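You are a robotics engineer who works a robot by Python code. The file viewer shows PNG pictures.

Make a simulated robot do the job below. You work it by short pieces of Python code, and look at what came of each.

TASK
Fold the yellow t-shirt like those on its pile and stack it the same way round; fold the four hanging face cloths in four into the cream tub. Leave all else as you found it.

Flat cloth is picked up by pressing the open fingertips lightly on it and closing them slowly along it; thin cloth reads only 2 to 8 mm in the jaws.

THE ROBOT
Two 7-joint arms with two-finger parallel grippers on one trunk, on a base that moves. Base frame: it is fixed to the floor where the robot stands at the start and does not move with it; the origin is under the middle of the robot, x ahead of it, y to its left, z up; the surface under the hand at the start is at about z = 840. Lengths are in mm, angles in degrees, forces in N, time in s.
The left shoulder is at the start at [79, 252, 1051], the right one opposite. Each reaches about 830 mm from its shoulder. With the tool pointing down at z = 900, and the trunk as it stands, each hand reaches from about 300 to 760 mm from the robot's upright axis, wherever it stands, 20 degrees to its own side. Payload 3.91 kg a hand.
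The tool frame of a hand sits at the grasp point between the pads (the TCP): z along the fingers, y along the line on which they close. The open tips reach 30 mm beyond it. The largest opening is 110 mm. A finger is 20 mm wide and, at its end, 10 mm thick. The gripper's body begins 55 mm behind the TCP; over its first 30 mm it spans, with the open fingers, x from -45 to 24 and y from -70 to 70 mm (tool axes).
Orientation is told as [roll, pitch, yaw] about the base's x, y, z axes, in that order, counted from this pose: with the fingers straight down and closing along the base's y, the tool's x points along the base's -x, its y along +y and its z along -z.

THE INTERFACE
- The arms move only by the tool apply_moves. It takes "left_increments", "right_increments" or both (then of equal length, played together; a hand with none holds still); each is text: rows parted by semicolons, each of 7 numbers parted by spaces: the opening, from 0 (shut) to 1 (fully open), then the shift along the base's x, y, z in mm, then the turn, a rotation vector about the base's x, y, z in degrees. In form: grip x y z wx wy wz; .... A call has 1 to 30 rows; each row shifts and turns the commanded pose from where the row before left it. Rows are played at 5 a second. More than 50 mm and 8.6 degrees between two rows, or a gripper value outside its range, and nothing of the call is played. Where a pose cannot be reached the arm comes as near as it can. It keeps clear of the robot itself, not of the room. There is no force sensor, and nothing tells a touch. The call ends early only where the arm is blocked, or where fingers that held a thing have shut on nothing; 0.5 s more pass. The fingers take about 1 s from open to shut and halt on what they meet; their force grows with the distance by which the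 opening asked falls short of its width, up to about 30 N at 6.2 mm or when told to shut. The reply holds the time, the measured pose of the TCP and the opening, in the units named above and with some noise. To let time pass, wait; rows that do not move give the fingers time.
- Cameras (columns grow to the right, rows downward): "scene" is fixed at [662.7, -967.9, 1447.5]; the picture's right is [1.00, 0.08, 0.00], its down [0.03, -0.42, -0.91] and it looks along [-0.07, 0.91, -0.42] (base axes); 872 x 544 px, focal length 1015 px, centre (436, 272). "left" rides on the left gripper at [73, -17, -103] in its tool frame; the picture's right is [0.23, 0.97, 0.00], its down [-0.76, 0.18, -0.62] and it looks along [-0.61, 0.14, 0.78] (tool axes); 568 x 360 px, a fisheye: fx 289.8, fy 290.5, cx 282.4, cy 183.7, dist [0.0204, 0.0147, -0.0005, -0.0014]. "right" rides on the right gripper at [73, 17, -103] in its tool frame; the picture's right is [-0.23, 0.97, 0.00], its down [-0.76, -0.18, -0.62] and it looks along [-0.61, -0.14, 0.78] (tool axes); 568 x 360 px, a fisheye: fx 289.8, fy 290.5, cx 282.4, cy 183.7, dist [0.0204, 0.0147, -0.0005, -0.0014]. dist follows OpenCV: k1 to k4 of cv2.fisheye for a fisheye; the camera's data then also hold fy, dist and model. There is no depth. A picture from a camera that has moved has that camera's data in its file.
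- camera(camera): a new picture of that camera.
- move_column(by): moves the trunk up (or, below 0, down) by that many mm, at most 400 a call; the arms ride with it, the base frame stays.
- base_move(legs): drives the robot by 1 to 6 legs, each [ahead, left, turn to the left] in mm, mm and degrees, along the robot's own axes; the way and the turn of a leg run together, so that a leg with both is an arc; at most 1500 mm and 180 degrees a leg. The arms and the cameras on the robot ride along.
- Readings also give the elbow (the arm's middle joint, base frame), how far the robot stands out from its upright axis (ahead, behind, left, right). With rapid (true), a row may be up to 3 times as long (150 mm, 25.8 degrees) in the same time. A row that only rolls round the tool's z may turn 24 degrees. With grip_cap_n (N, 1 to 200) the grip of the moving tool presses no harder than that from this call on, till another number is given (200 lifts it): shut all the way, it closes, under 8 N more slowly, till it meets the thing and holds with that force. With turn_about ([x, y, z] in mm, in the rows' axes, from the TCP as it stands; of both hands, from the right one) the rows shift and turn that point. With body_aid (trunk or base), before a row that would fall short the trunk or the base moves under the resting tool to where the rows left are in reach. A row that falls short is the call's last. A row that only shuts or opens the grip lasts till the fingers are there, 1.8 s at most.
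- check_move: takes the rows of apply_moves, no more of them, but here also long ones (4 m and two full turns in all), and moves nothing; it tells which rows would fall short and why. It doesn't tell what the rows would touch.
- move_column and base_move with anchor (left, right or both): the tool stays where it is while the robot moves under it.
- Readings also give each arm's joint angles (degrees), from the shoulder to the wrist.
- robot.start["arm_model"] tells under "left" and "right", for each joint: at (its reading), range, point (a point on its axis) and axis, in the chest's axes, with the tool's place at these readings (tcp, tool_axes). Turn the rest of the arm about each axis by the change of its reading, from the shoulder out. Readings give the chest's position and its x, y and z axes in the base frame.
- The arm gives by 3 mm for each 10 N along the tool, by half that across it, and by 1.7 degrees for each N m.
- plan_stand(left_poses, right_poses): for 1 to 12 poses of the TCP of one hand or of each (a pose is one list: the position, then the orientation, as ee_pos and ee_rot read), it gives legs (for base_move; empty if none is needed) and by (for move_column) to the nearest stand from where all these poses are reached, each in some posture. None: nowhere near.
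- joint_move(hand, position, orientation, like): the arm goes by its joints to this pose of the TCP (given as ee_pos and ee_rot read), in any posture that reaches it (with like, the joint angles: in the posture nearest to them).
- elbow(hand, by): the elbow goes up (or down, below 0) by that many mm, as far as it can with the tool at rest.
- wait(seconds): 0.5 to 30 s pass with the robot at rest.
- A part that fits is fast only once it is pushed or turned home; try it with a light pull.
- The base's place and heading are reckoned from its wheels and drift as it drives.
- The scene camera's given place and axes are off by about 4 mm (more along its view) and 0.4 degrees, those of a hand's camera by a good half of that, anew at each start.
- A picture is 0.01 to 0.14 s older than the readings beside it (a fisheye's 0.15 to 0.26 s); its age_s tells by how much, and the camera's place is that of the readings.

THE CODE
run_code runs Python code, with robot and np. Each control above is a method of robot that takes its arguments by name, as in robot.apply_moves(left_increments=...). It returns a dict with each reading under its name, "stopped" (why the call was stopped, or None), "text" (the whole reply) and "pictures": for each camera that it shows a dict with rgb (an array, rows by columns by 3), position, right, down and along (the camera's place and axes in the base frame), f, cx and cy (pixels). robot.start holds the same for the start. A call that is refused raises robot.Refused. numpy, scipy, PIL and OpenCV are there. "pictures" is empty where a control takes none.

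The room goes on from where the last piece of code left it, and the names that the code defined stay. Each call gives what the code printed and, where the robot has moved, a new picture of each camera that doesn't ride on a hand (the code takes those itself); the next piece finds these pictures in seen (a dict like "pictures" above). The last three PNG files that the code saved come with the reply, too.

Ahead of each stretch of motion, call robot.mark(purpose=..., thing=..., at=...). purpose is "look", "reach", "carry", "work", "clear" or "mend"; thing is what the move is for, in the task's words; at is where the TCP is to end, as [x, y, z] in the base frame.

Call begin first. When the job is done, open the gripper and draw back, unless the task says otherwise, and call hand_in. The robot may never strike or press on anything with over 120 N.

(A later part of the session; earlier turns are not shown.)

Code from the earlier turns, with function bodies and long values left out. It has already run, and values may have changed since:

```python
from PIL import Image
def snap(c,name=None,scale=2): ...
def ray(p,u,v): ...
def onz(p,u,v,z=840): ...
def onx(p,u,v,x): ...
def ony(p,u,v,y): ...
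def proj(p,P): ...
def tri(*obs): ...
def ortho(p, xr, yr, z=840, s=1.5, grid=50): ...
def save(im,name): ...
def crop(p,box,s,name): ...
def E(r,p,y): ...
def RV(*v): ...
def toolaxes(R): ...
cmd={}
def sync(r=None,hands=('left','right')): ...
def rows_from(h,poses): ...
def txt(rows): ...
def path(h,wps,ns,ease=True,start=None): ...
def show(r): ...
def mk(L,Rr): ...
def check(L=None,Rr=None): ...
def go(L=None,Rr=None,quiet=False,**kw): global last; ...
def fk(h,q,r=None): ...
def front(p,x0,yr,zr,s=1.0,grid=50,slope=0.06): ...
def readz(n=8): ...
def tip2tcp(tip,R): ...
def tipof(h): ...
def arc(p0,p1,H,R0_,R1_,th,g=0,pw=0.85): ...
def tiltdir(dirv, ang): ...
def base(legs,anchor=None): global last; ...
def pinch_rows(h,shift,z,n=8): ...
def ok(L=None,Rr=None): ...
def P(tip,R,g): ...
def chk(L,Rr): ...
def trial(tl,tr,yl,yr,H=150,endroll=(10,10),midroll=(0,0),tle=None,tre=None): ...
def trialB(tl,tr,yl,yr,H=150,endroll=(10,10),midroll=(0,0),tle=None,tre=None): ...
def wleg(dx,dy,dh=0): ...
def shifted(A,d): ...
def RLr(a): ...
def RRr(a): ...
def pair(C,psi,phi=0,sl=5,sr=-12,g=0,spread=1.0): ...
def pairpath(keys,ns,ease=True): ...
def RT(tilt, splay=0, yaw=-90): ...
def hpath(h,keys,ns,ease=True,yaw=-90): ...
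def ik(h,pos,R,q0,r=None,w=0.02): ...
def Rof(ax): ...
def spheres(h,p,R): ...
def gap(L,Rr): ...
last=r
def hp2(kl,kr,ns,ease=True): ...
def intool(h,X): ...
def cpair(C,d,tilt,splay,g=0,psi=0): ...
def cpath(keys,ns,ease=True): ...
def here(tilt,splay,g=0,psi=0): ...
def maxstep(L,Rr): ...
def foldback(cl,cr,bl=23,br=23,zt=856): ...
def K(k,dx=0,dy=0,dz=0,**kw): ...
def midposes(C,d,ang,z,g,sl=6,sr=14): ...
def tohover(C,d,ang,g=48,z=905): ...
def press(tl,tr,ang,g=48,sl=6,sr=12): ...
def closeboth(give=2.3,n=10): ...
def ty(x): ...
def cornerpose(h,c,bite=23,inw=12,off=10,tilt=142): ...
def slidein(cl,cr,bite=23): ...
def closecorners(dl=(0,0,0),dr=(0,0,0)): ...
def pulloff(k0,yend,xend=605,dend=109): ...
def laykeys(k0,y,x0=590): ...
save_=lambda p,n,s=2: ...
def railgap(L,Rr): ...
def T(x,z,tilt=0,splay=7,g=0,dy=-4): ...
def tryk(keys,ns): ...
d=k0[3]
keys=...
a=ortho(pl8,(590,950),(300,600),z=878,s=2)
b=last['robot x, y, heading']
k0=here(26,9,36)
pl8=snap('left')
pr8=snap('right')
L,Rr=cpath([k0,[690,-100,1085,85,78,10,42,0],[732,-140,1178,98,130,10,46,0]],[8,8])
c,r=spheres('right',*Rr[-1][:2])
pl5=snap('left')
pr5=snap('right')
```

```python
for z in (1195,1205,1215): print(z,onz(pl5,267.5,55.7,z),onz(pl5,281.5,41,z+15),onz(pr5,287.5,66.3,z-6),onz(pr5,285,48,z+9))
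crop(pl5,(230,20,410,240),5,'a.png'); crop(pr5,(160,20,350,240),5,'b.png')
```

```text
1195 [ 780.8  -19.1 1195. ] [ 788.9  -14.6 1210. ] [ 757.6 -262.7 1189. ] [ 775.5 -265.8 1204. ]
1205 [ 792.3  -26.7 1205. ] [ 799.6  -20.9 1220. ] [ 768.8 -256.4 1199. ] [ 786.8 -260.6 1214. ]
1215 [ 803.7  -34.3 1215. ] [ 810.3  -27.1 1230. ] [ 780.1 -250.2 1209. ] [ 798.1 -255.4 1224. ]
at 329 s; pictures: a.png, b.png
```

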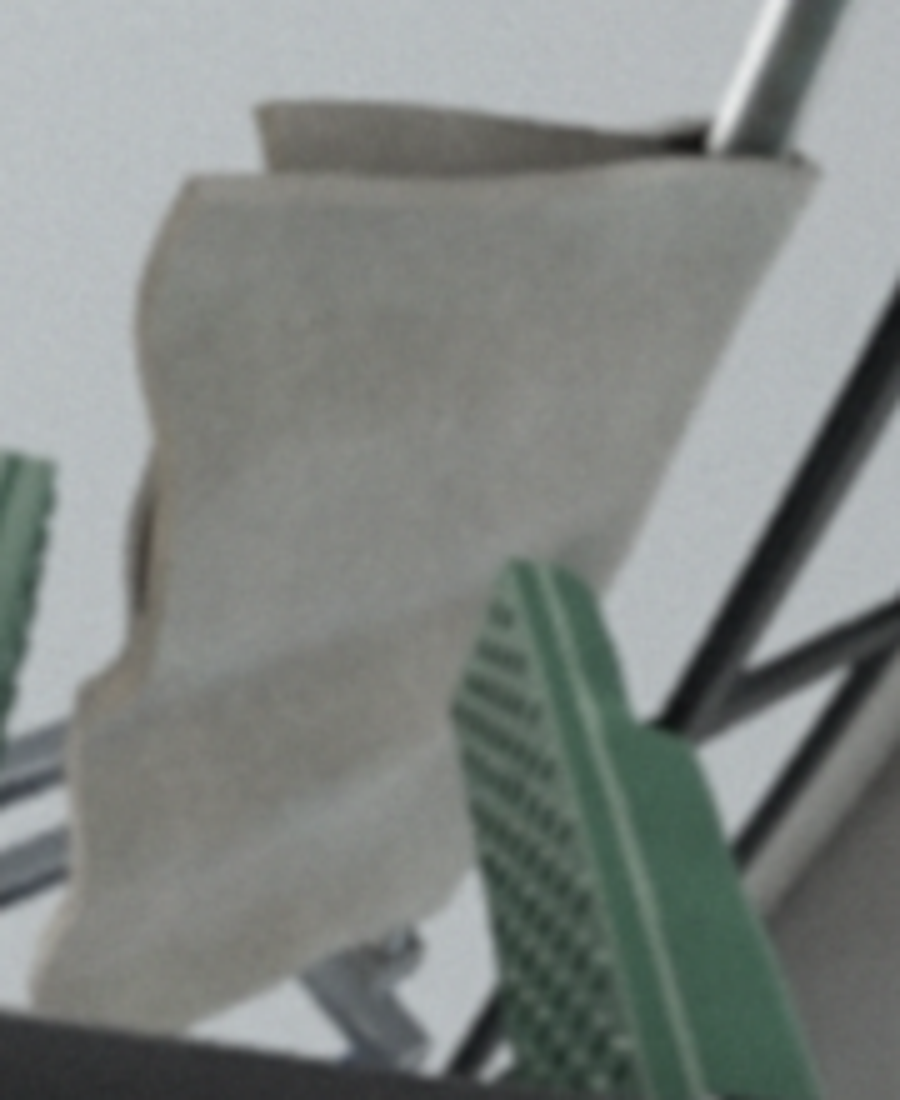

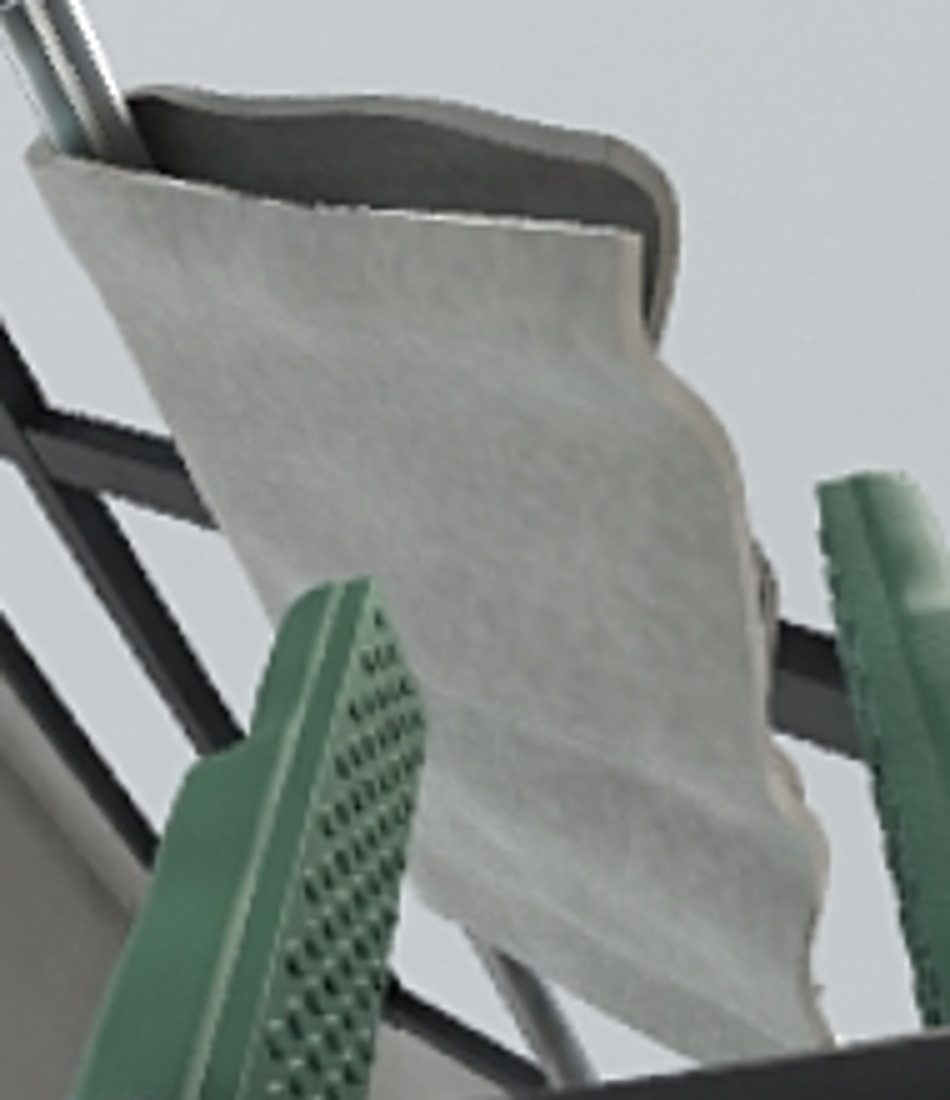

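```python
cl=np.array([793,-27,1205.]); cr=np.array([766,-258,1197.])
L,Rr=hp2([(cl[0]-22,cl[1]-14,cl[2]-1,135,10,46)],[(cr[0]-17,cr[1]+16,cr[2]-1,135,-10,46)],[4]); ok(L,Rr)
robot.mark(purpose='reach',thing='white face cloth: front corners',at=[float(v) for v in L[-1][0]])
go(L,Rr)
pl6=snap('left'); pr6=snap('right')
crop(pl6,(200,0,420,240),5,'a.png'); crop(pr6,(150,0,370,240),5,'b.png')
```

```text
t=330.8 
 left pos [750.7, -33.8, 1183.3] rot [134.7, 7.1, -100.6] w 45.3  err [0.2 0.7 0.2] j [129, 26, -98, 91, -48, -67, 25]
 right pos [727.7, -245.3, 1175.2] rot [-134.5, 7.0, 93.4] w 45.1  err [-0.1  0.6  0.1] j [127, 36, -98, 98, -51, -66, 26] 
 stopped: None chest [127.6, -74.5, 1063.1] base [68.3, -67.7, -3.0]
at 331 s; pictures: scene, right.png, a.png, b.png
```

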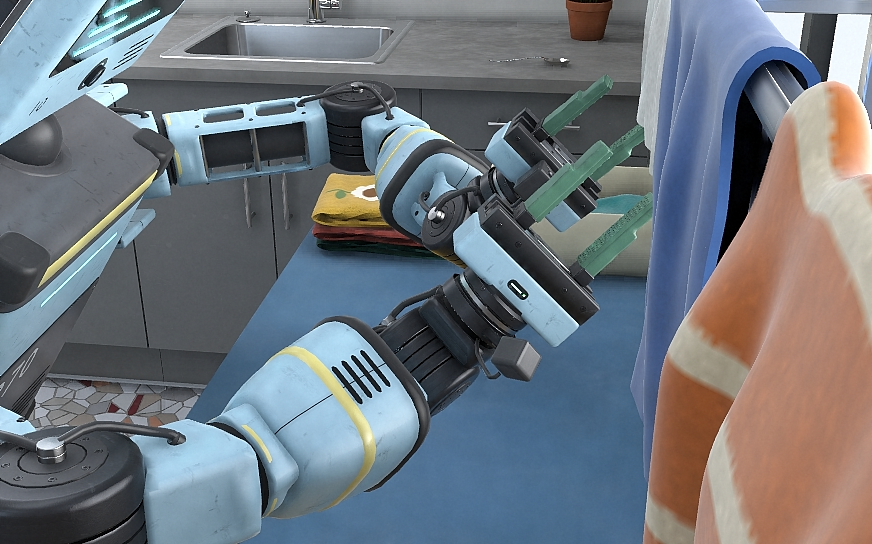

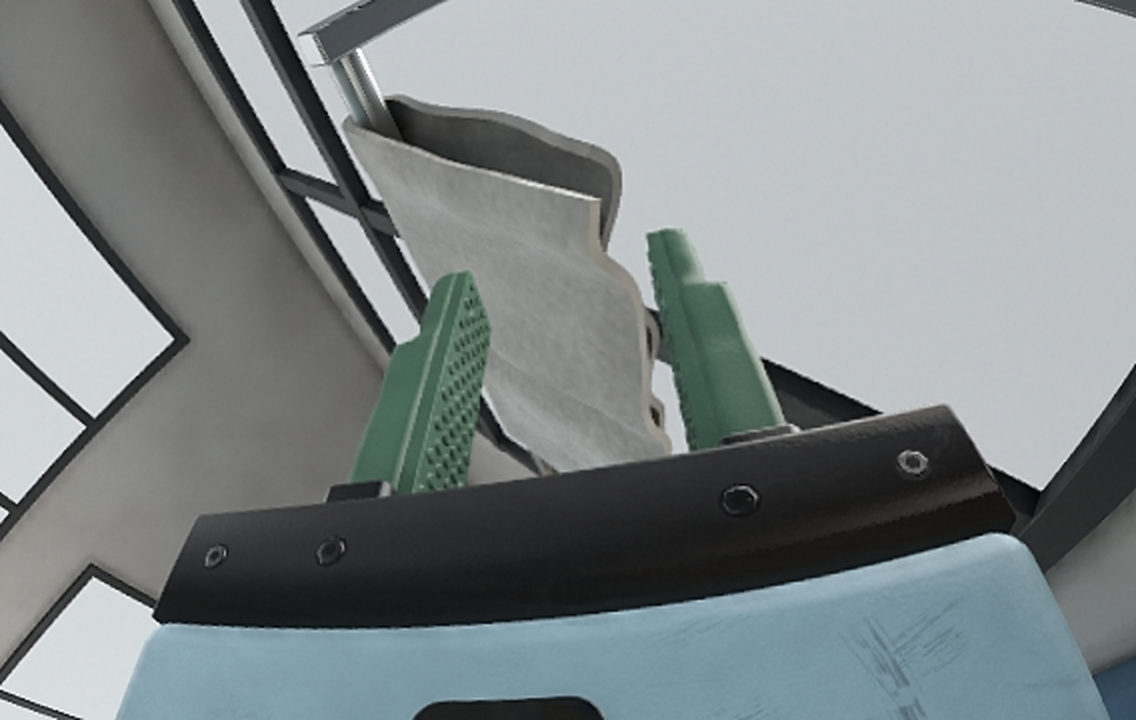

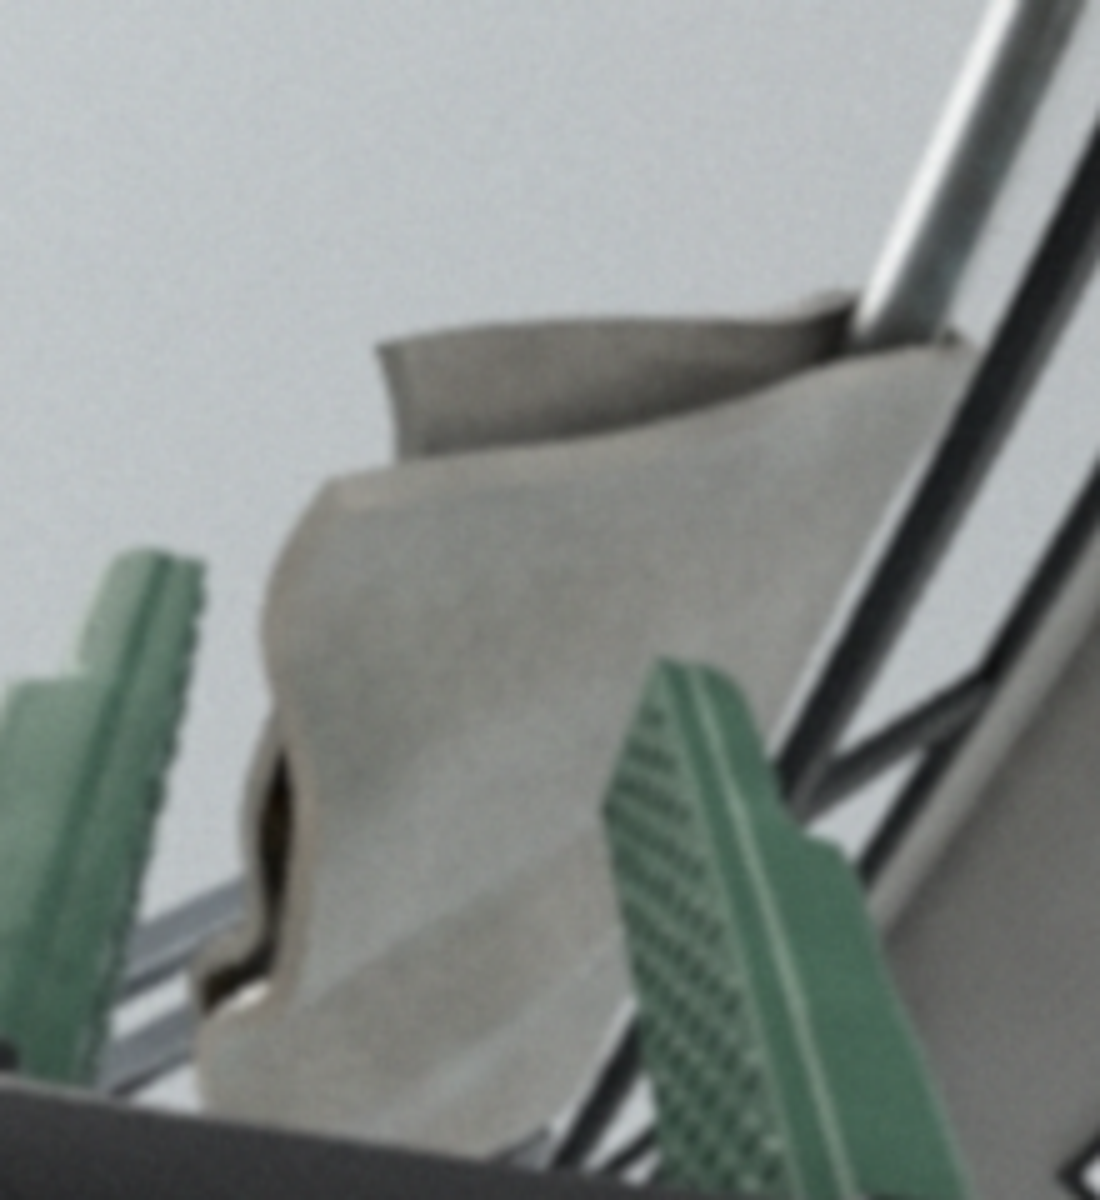

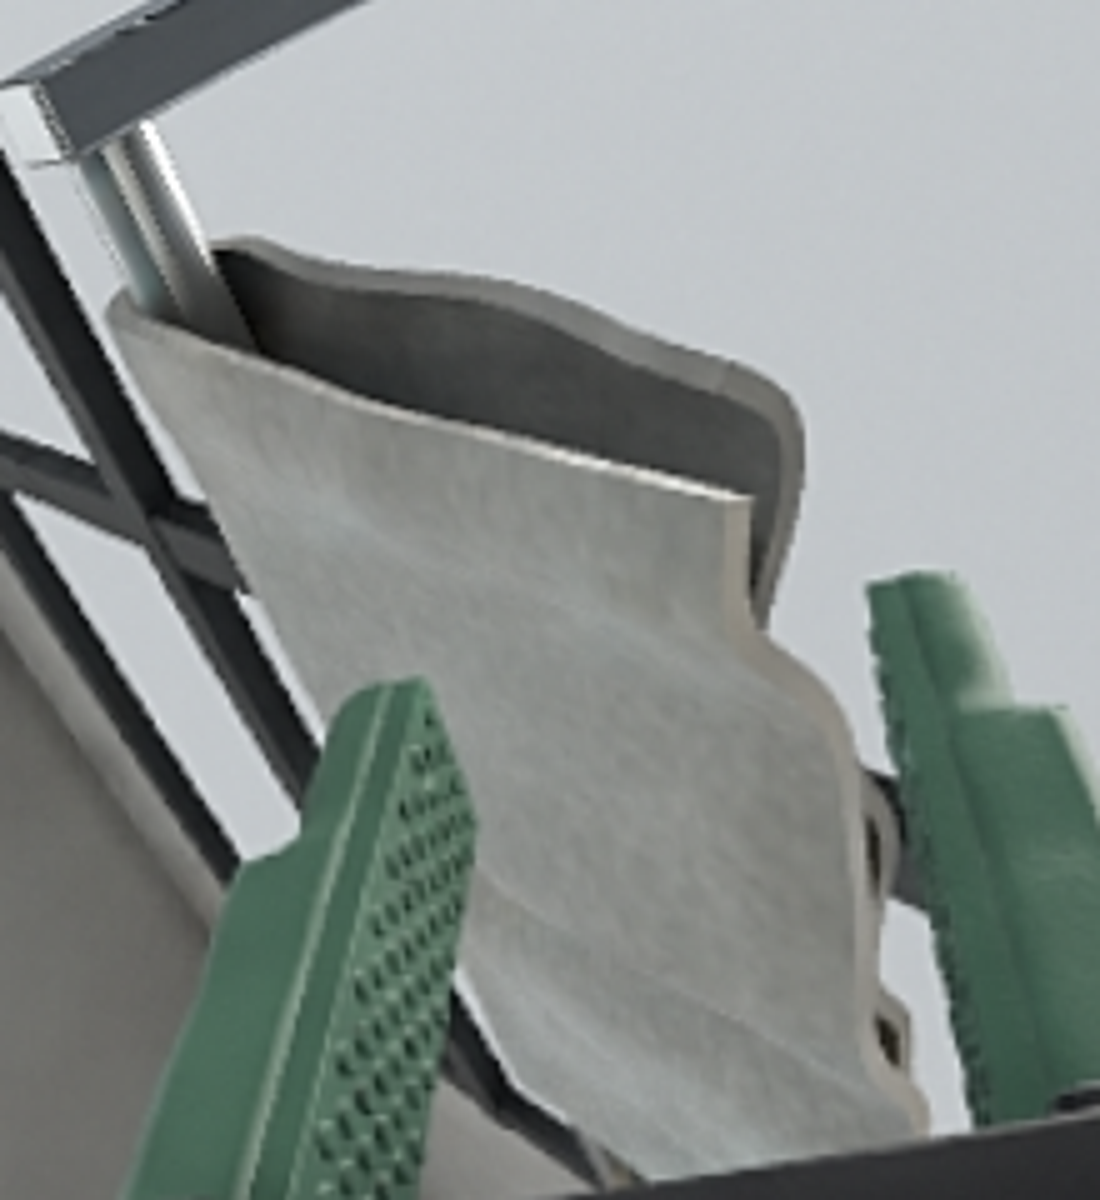

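```python
cl,e=tri((pl5,268,55.4),(pl6,265.6,96)); print('LF',cl,e)
bl_,e=tri((pl5,280.8,41),(pl6,275.4,69)); print('LB',bl_,e)
cr,e=tri((pr5,286,66.8),(pr6,297.8,99.8)); print('RF',cr,e)
br_,e=tri((pr5,281.4,49.6),(pr6,294,75)); print('RB',br_,e)
for h,c,bk in (('left',cl,bl_),('right',cr,br_)):
    tcp,R=cornerpose(h,c); print(h,(toolaxes(R).T@(bk-tcp)).round(1))
print([onz(pl6,*px,cl[2]) for px in [(257,112),(254,126),(256,142)]])
print([onz(pr6,*px,cr[2]) for px in [(298,112),(298,126),(314,140)]])
```

```text
LF [ 785.5  -22.  1199.5] [0.1, 0.1]
LB [ 811.   -27.4 1230.1] [0.1, 0.1]
RF [ 759.8 -260.9 1191. ] [1.0, 1.0]
RB [ 776.6 -263.7 1207.4] [0.8, 0.8]
left [ 15.2 -11.5  47. ]
right [17.8 13.3 29.7]
[array([ 788.2,  -34.4, 1199.5]), array([ 787.7,  -44. , 1199.5]), array([ 783.1,  -52.4, 1199.5])]
[array([ 759.7, -253.3, 1191. ]), array([ 757.9, -245.6, 1191. ]), array([ 768.4, -229. , 1191. ])]
at 331 s; pictures: none, as the robot has not moved
```

```python
out=[]
for h,c,bite in (('left',np.array([787,-22,1199.5]),24),('right',np.array([760,-261,1191.]),19)):
    tcp,R=cornerpose(h,c,bite); print(h,(tcp+30*toolaxes(R)[:,2]).round(1))
    out.append(path(h,[(tcp,R,46/110)],[4],ease=False))
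ok(*out); go(*out)
pl7=snap('left'); pr7=snap('right')
crop(pl7,(200,40,400,240),5,'a.png'); crop(pr7,(180,40,380,240),5,'b.png')
```

```text
left [ 791.4  -38.3 1222.6]
right [ 763.3 -246.1 1210.3]
t=332.0 
 left pos [773.3, -31.2, 1199.2] rot [141.6, 7.8, -99.7] w 45.3  err [-0.3  0.8 -0.2] j [128, 22, -98, 80, -57, -66, 33]
 right pos [744.3, -250.0, 1187.3] rot [-141.5, 8.1, 92.6] w 45.1  err [-0.5  0.1  0.3] j [126, 33, -97, 89, -60, -66, 33] 
 stopped: None chest [127.7, -74.6, 1063.1] base [68.3, -67.7, -3.0]
at 332 s; pictures: scene, right.png, a.png, b.png
```

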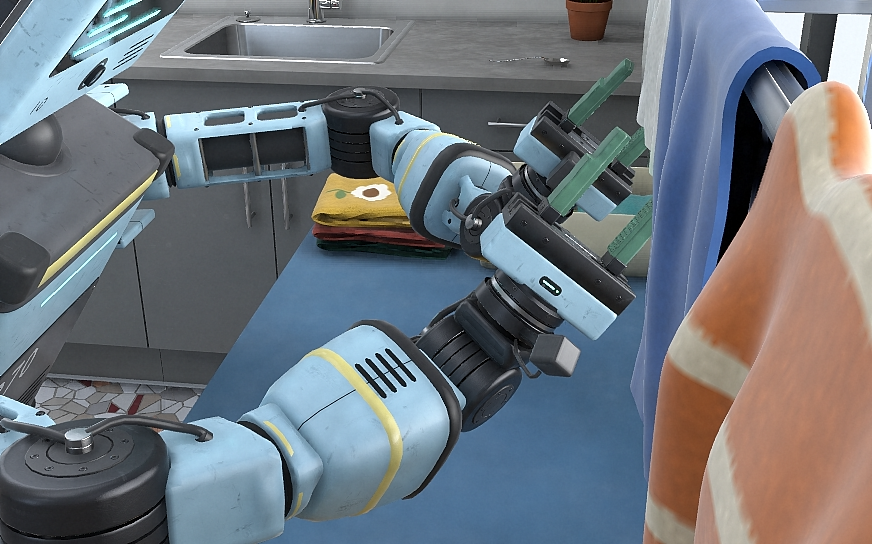

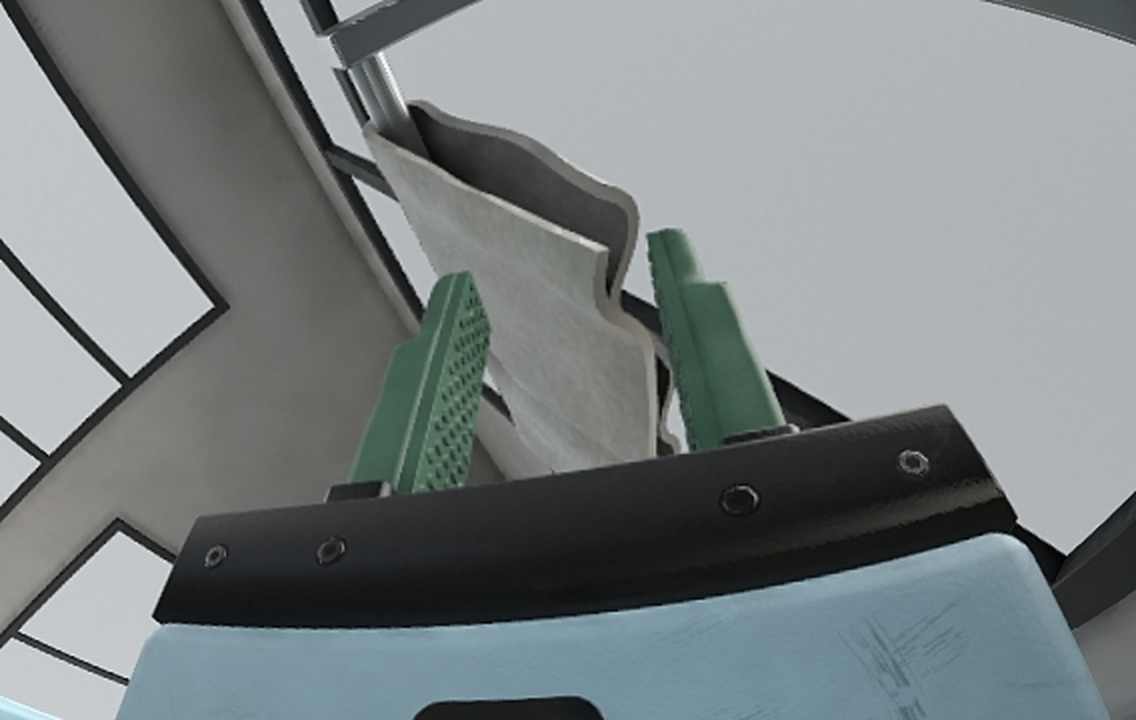

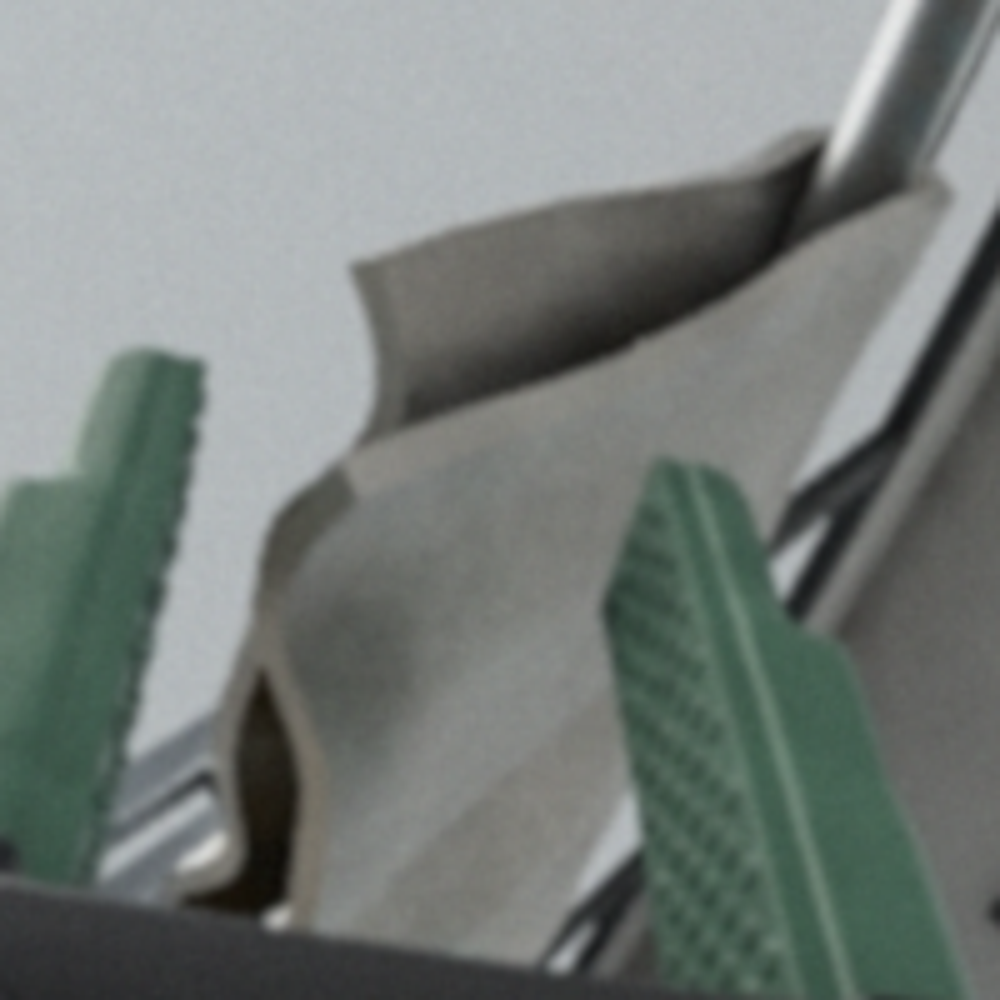

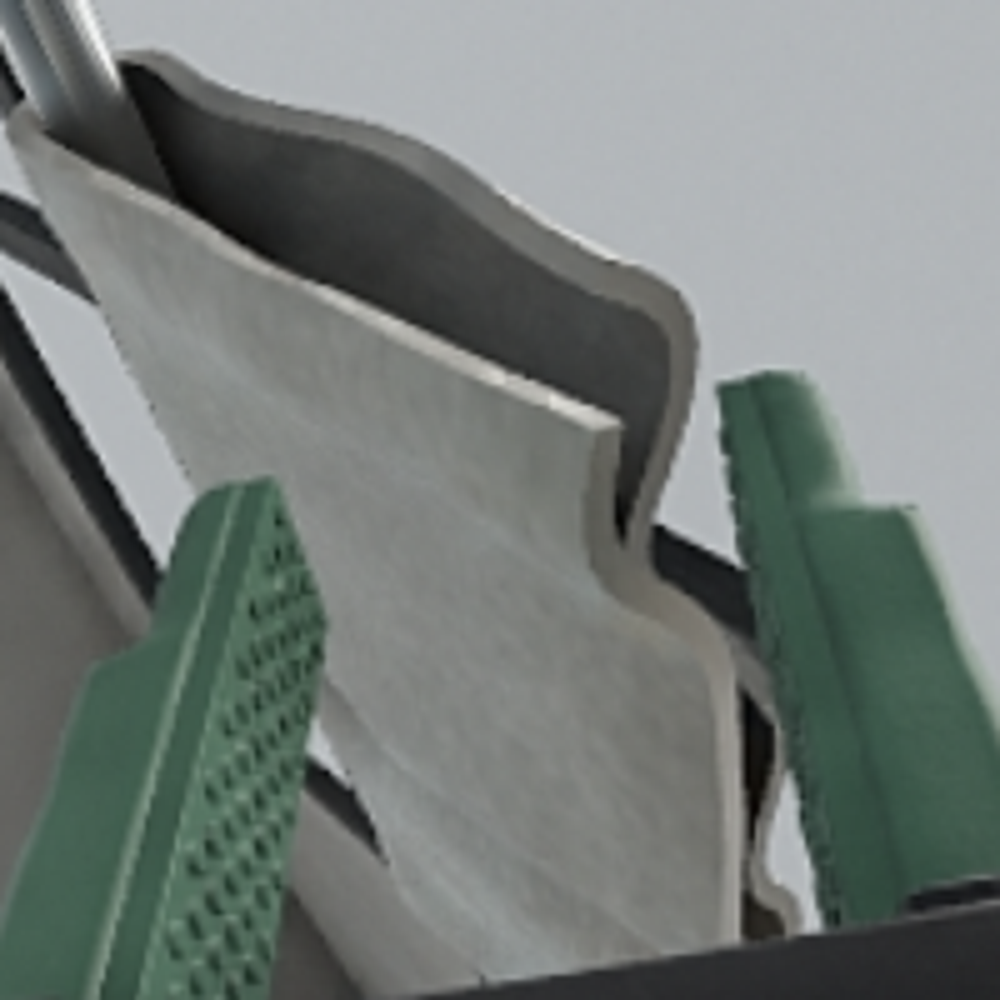

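```python
X,e=tri((pl5,268.6,56.5),(pl6,266.6,98),(pl7,269.6,135.5)); print('LF',X,e,intool('left',X)); zl=X[2]
X,e=tri((pl5,280.8,41),(pl6,275.4,69),(pl7,270.4,93)); print('LB',X,e,intool('left',X))
X,e=tri((pr5,286,66.8),(pr6,297.8,99.8),(pr7,301.6,126)); print('RF',X,e,intool('right',X)); zr=X[2]
X2,e=tri((pr6,297.8,99.8),(pr7,301.6,126)); print('RF2',X2,e,intool('right',X2))
X,e=tri((pr5,281.4,49.6),(pr6,294,75),(pr7,302,96.5)); print('RB',X,e,intool('right',X)); zb=X[2]
for px in [(300,140),(301,152),(310,162)]:
    Y=onz(pr7,*px,zr); print('rf',px,Y,intool('right',Y))
for px in [(312,100),(316,112),(312,132),(307,150)]:
    Y=onz(pr7,*px,zb); print('rb',px,Y,intool('right',Y))
for px in [(258,146),(254,160),(262,192)]:
    Y=onz(pl7,*px,zl); print('lf',px,Y,intool('left',Y))
# the rack's arm seen earlier, as a depth check
print(tri((pr5,152,23),(pr6,164,32),(pr7,174,33)))
```

```text
LF [ 787.7  -24.6 1202.9] [0.6, 0.9, 1.1] [10.  -8.6  9.6]
LB [ 814.8  -29.6 1234.4] [0.7, 0.7, 1.1] [ 14.  -10.7  51.2]
RF [ 767.8 -255.7 1198.3] [1.2, 1.3, 0.5] [ 8.1 11.4 22.2]
RF2 [ 772.9 -250.5 1203.6] [0.5, 0.5] [ 3.9 11.9 30.2]
RB [ 782.6 -260.5 1212.9] [1.0, 0.9, 0.4] [15.6 14.3 42. ]
rf (300, 140) [ 765.9 -248.6 1198.3] [ 1.   9.6 22. ]
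rf (301, 152) [ 765.2 -241.2 1198.3] [-6.4  8.7 22.6]
rf (310, 162) [ 770.1 -230.6 1198.3] [-16.6  12.   27. ]
rb (312, 100) [ 789.7 -254.9 1212.9] [10.3 19.6 47.1]
rb (316, 112) [ 791.5 -245.9 1212.9] [ 1.5 20.6 49.5]
rb (312, 132) [ 786.5 -234.4 1212.9] [-10.1  16.   47.9]
rb (307, 150) [ 780.7 -224.2 1212.9] [-20.4  11.   45.7]
lf (258, 146) [ 791.6  -33.4 1202.9] [  2.1 -12.1  13.8]
lf (254, 160) [ 791.5  -43.3 1202.9] [ -7.6 -12.5  15.8]
lf (262, 192) [ 781.1  -58.9 1202.9] [-24.5  -5.   12.9]
(array([ 773.3, -288.2, 1355.7]), [4.0, 3.0, 1.1])
at 332 s; pictures: none, as the robot has not moved
```

```python
ps7=snap('scene')
im=Image.fromarray(ps7['rgb']).crop((590,90,690,230)).resize((800,1120),Image.BICUBIC)
from PIL import ImageDraw
dr=ImageDraw.Draw(im)
def mk_(X,col):
    u,v=proj(ps7,np.array(X,float)); x,y=(u+.5-590)*8,(v+.5-90)*8; dr.ellipse((x-4,y-4,x+4,y+4),outline=col,width=2)
A=toolaxes(cmd['right'][1]); p=cmd['right'][0]
for sx in (-10,10):
    for sy in (-22.5,22.5): mk_(p+A@np.array([sx,sy,30]),'red')
for X in [(759.8,-260.9,1191),(767.8,-255.7,1198.3),(772.9,-250.5,1203.6)]: mk_(X,'blue')
im.save('a.png')
```

```text
at 332 s; pictures: scene.png, a.png
```

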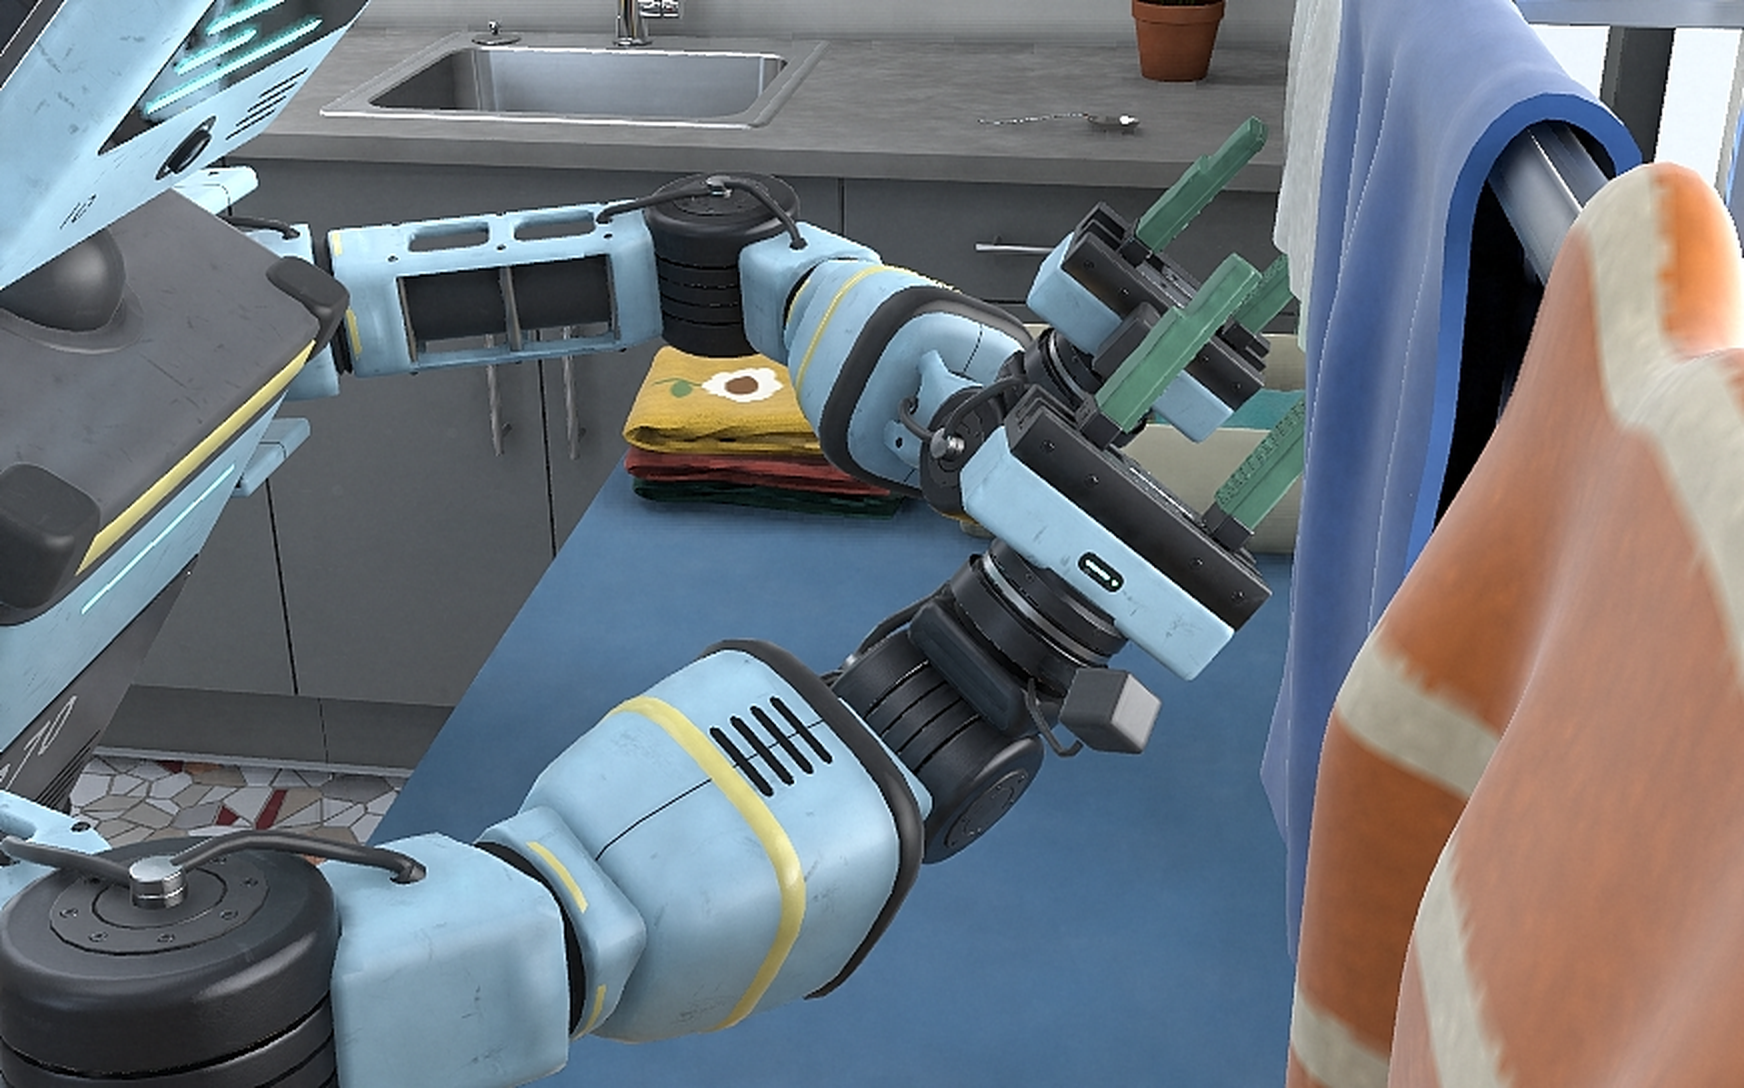

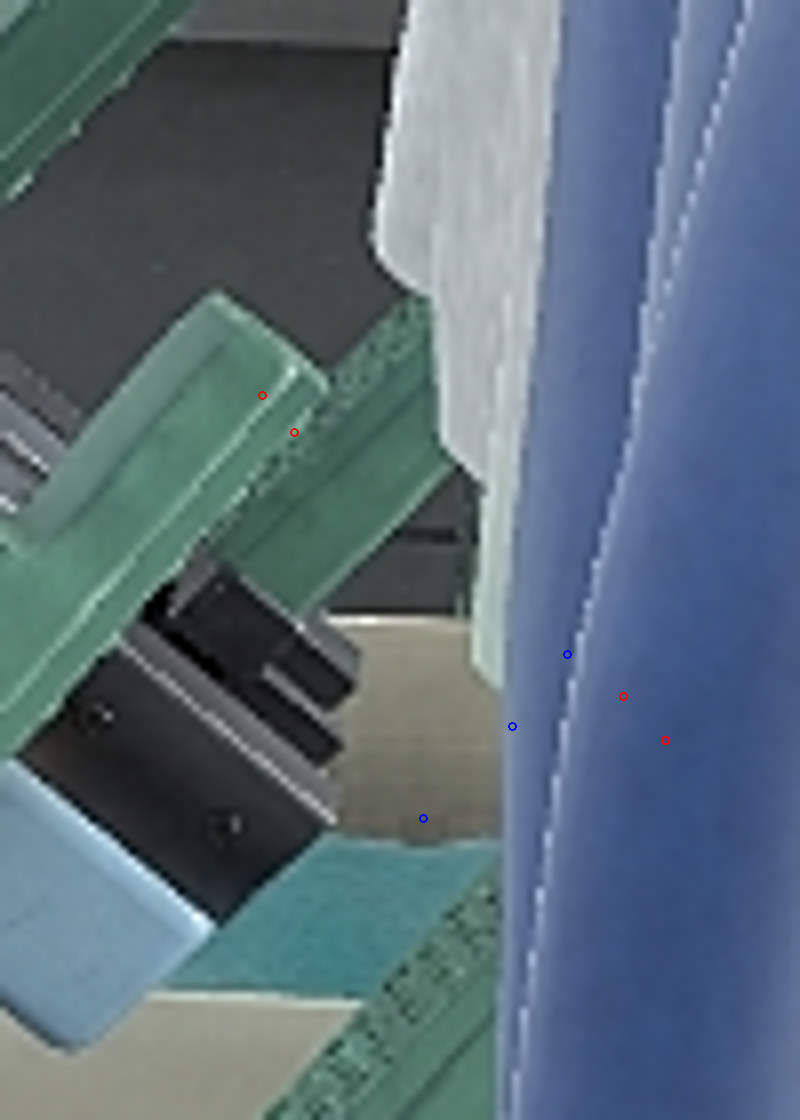

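```python
out=[]
for h,dv in (('left',(-2,0,6)),('right',(-3,1,11))):
    p=cmd[h][0]+toolaxes(cmd[h][1])@np.array(dv,float); R=cmd[h][1]
    out.append([((p+cmd[h][0])/2,R,cmd[h][2]),(p,R,cmd[h][2]),(p,R,0.28),(p,R,0.14),(p,R,0),(p,R,0)])
go(*out)
pl8=snap('left'); pr8=snap('right'); print(np.round(here(142,10),1))
```

```text
t=334.6 
 left pos [777.1, -34.6, 1204.1] rot [141.6, 7.8, -99.7] w 2.9  err [0.3 0.6 0.4] j [128, 21, -98, 78, -57, -65, 33]
 right pos [751.6, -245.6, 1195.5] rot [-141.4, 8.1, 92.6] w 2.9  err [-0.6  0.1  1. ] j [127, 32, -97, 87, -60, -64, 33] 
 stopped: None chest [127.5, -74.5, 1063.1] base [68.2, -67.7, -3.0]
[ 782.7 -141.6 1222.4  100.8  142.    10.     0.     0. ]
at 335 s; pictures: scene, left.png, right.png
```

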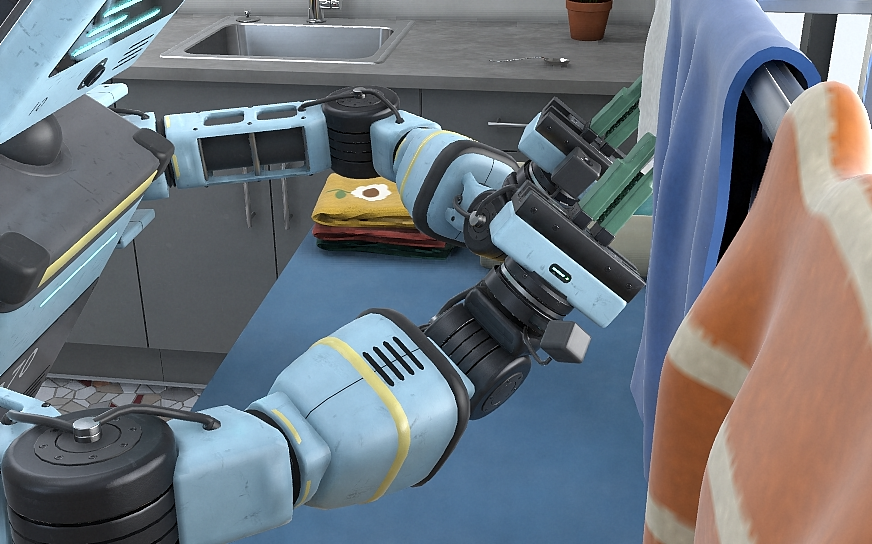

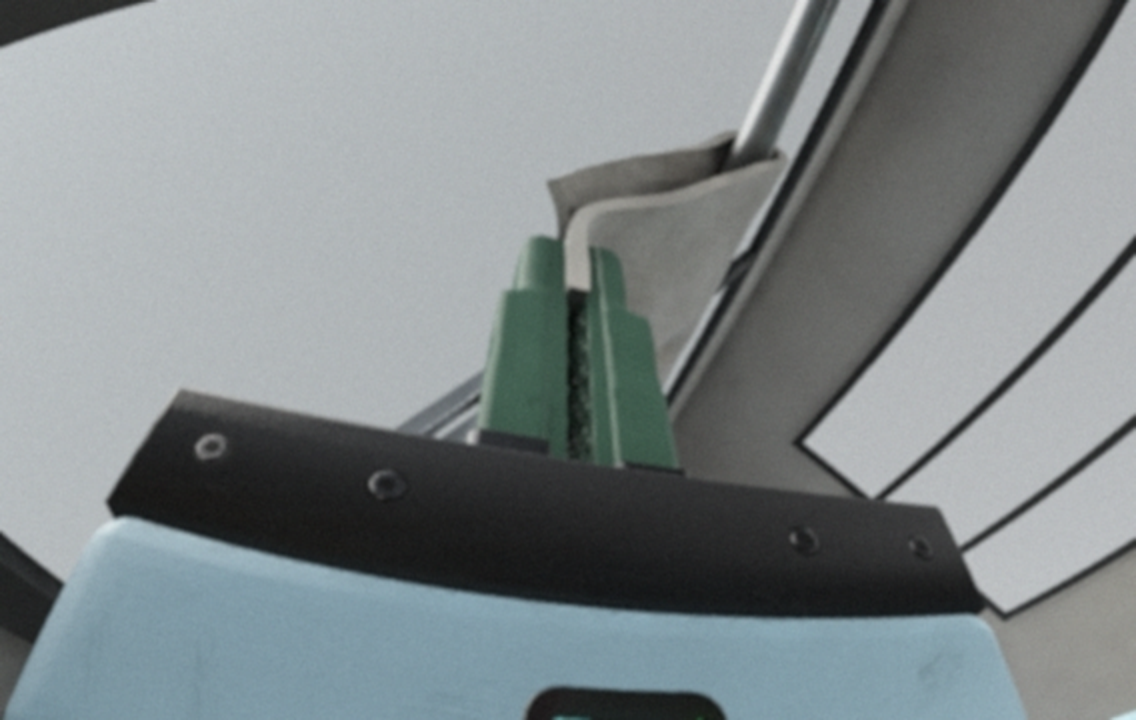

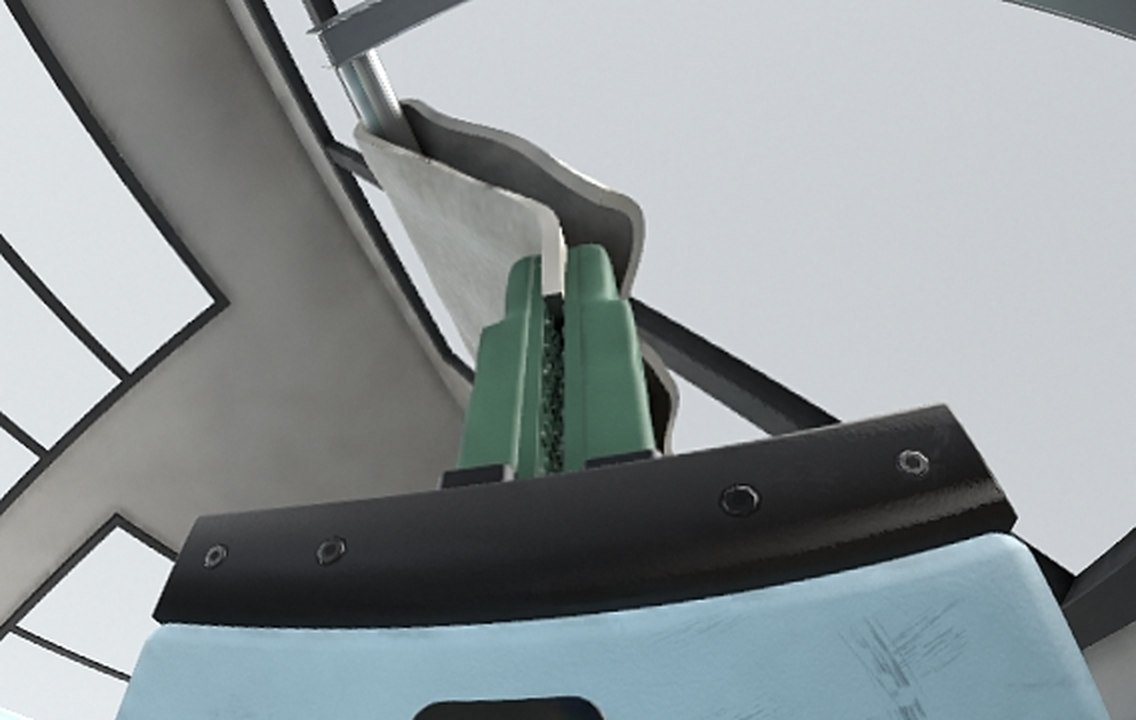

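```python
k0=here(142,10); yy=-103; sp=25
keys=[k0,[731,-139,1255,101.5,115,15,0,0],[672,-124,1303,102.5,88,sp-3,0,0],[603,yy-3,1325,104,66,sp,0,0],[558,yy,1290,104,48,sp-2,0,0]]
L,Rr=cpath(keys,[5,5,5,4]); ok(L,Rr)
robot.mark(purpose='carry',thing='white face cloth: off the rail to the table',at=[float(v) for v in L[-1][0]])
go(L,Rr)
pl8=snap('left'); pr8=snap('right')
```

```text
t=338.9 
 left pos [543.8, 14.3, 1312.8] rot [50.5, -15.1, -111.1] w 2.9  err [-0.8  0.5  0.8] j [154, 32, -57, 98, 90, -95, -29]
 right pos [529.6, -217.3, 1306.0] rot [-50.5, -15.0, 104.1] w 2.9  err [-0.9 -0.   1. ] j [155, 35, -58, 100, 91, -94, -28] 
 stopped: None chest [128.0, -74.4, 1060.8] base [68.2, -67.7, -3.0]
at 340 s; pictures: scene, left.png, right.png
```

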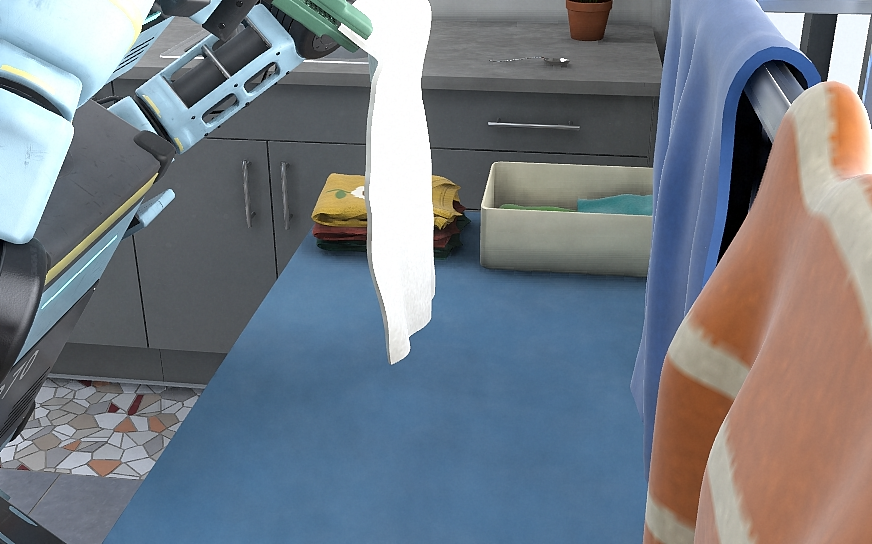

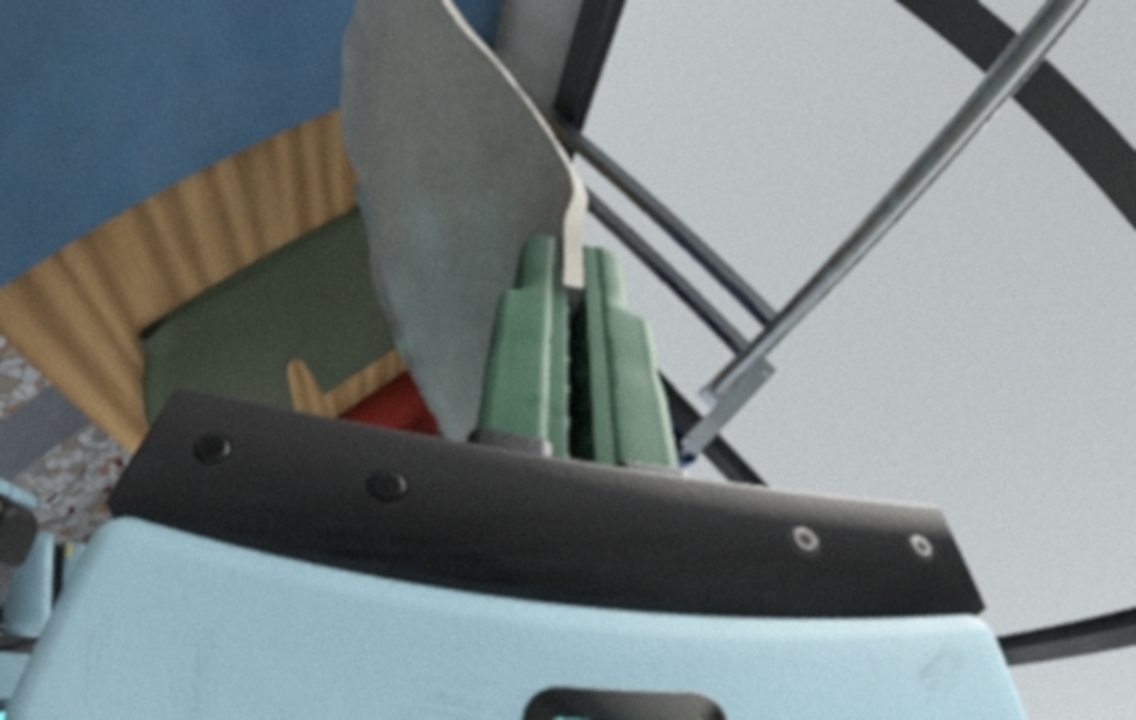

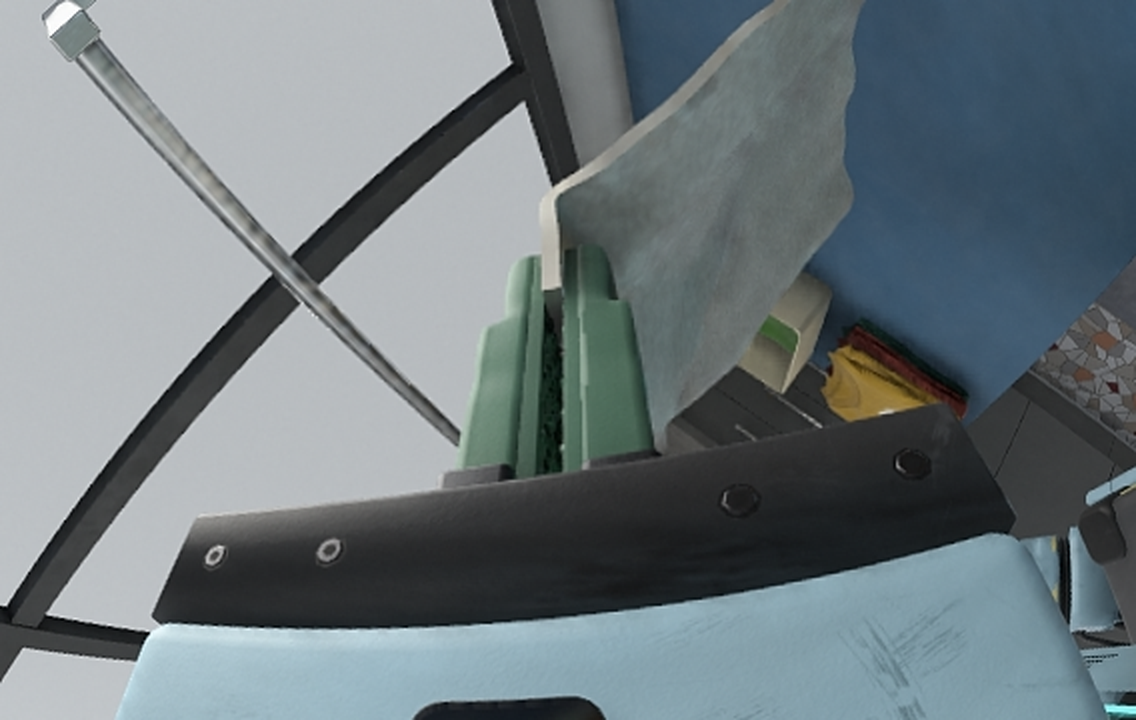

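```python
k0=here(48,23); keys=laykeys(k0,-96,552); print(np.round(keys))
L,Rr=cpath(keys,[6,2,3,4]); ok(L,Rr)
robot.mark(purpose='work',thing='white face cloth: fold in half',at=[float(v) for v in L[-1][0]])
go(L,Rr)
pl7=snap('left'); pr7=snap('right'); ps7=snap('scene')
```

```text
[[ 558. -103. 1290.  104.   48.   23.    0.    0.]
 [ 554.  -93. 1150.  104.   22.   23.    0.    0.]
 [ 577.  -95. 1105.  104.   20.   19.    0.    0.]
 [ 642.  -99. 1048.  104.   22.   14.    0.    0.]
 [ 717. -104.  980.  104.   24.   10.    0.    0.]]
t=345.3 
 left pos [711.9, 6.9, 1011.1] rot [24.2, -9.3, -97.4] w 2.9  err [0.2 1.2 0.6] j [128, 27, -75, 84, 79, -86, -36]
 right pos [698.4, -212.6, 1004.0] rot [-24.2, -9.2, 90.6] w 2.9  err [ 0.1 -0.3  0.5] j [130, 28, -78, 85, 80, -84, -34] 
 stopped: None chest [127.8, -74.4, 1061.2] base [68.2, -67.7, -3.0]
at 345 s; pictures: scene, left.png, right.png, scene.png
```

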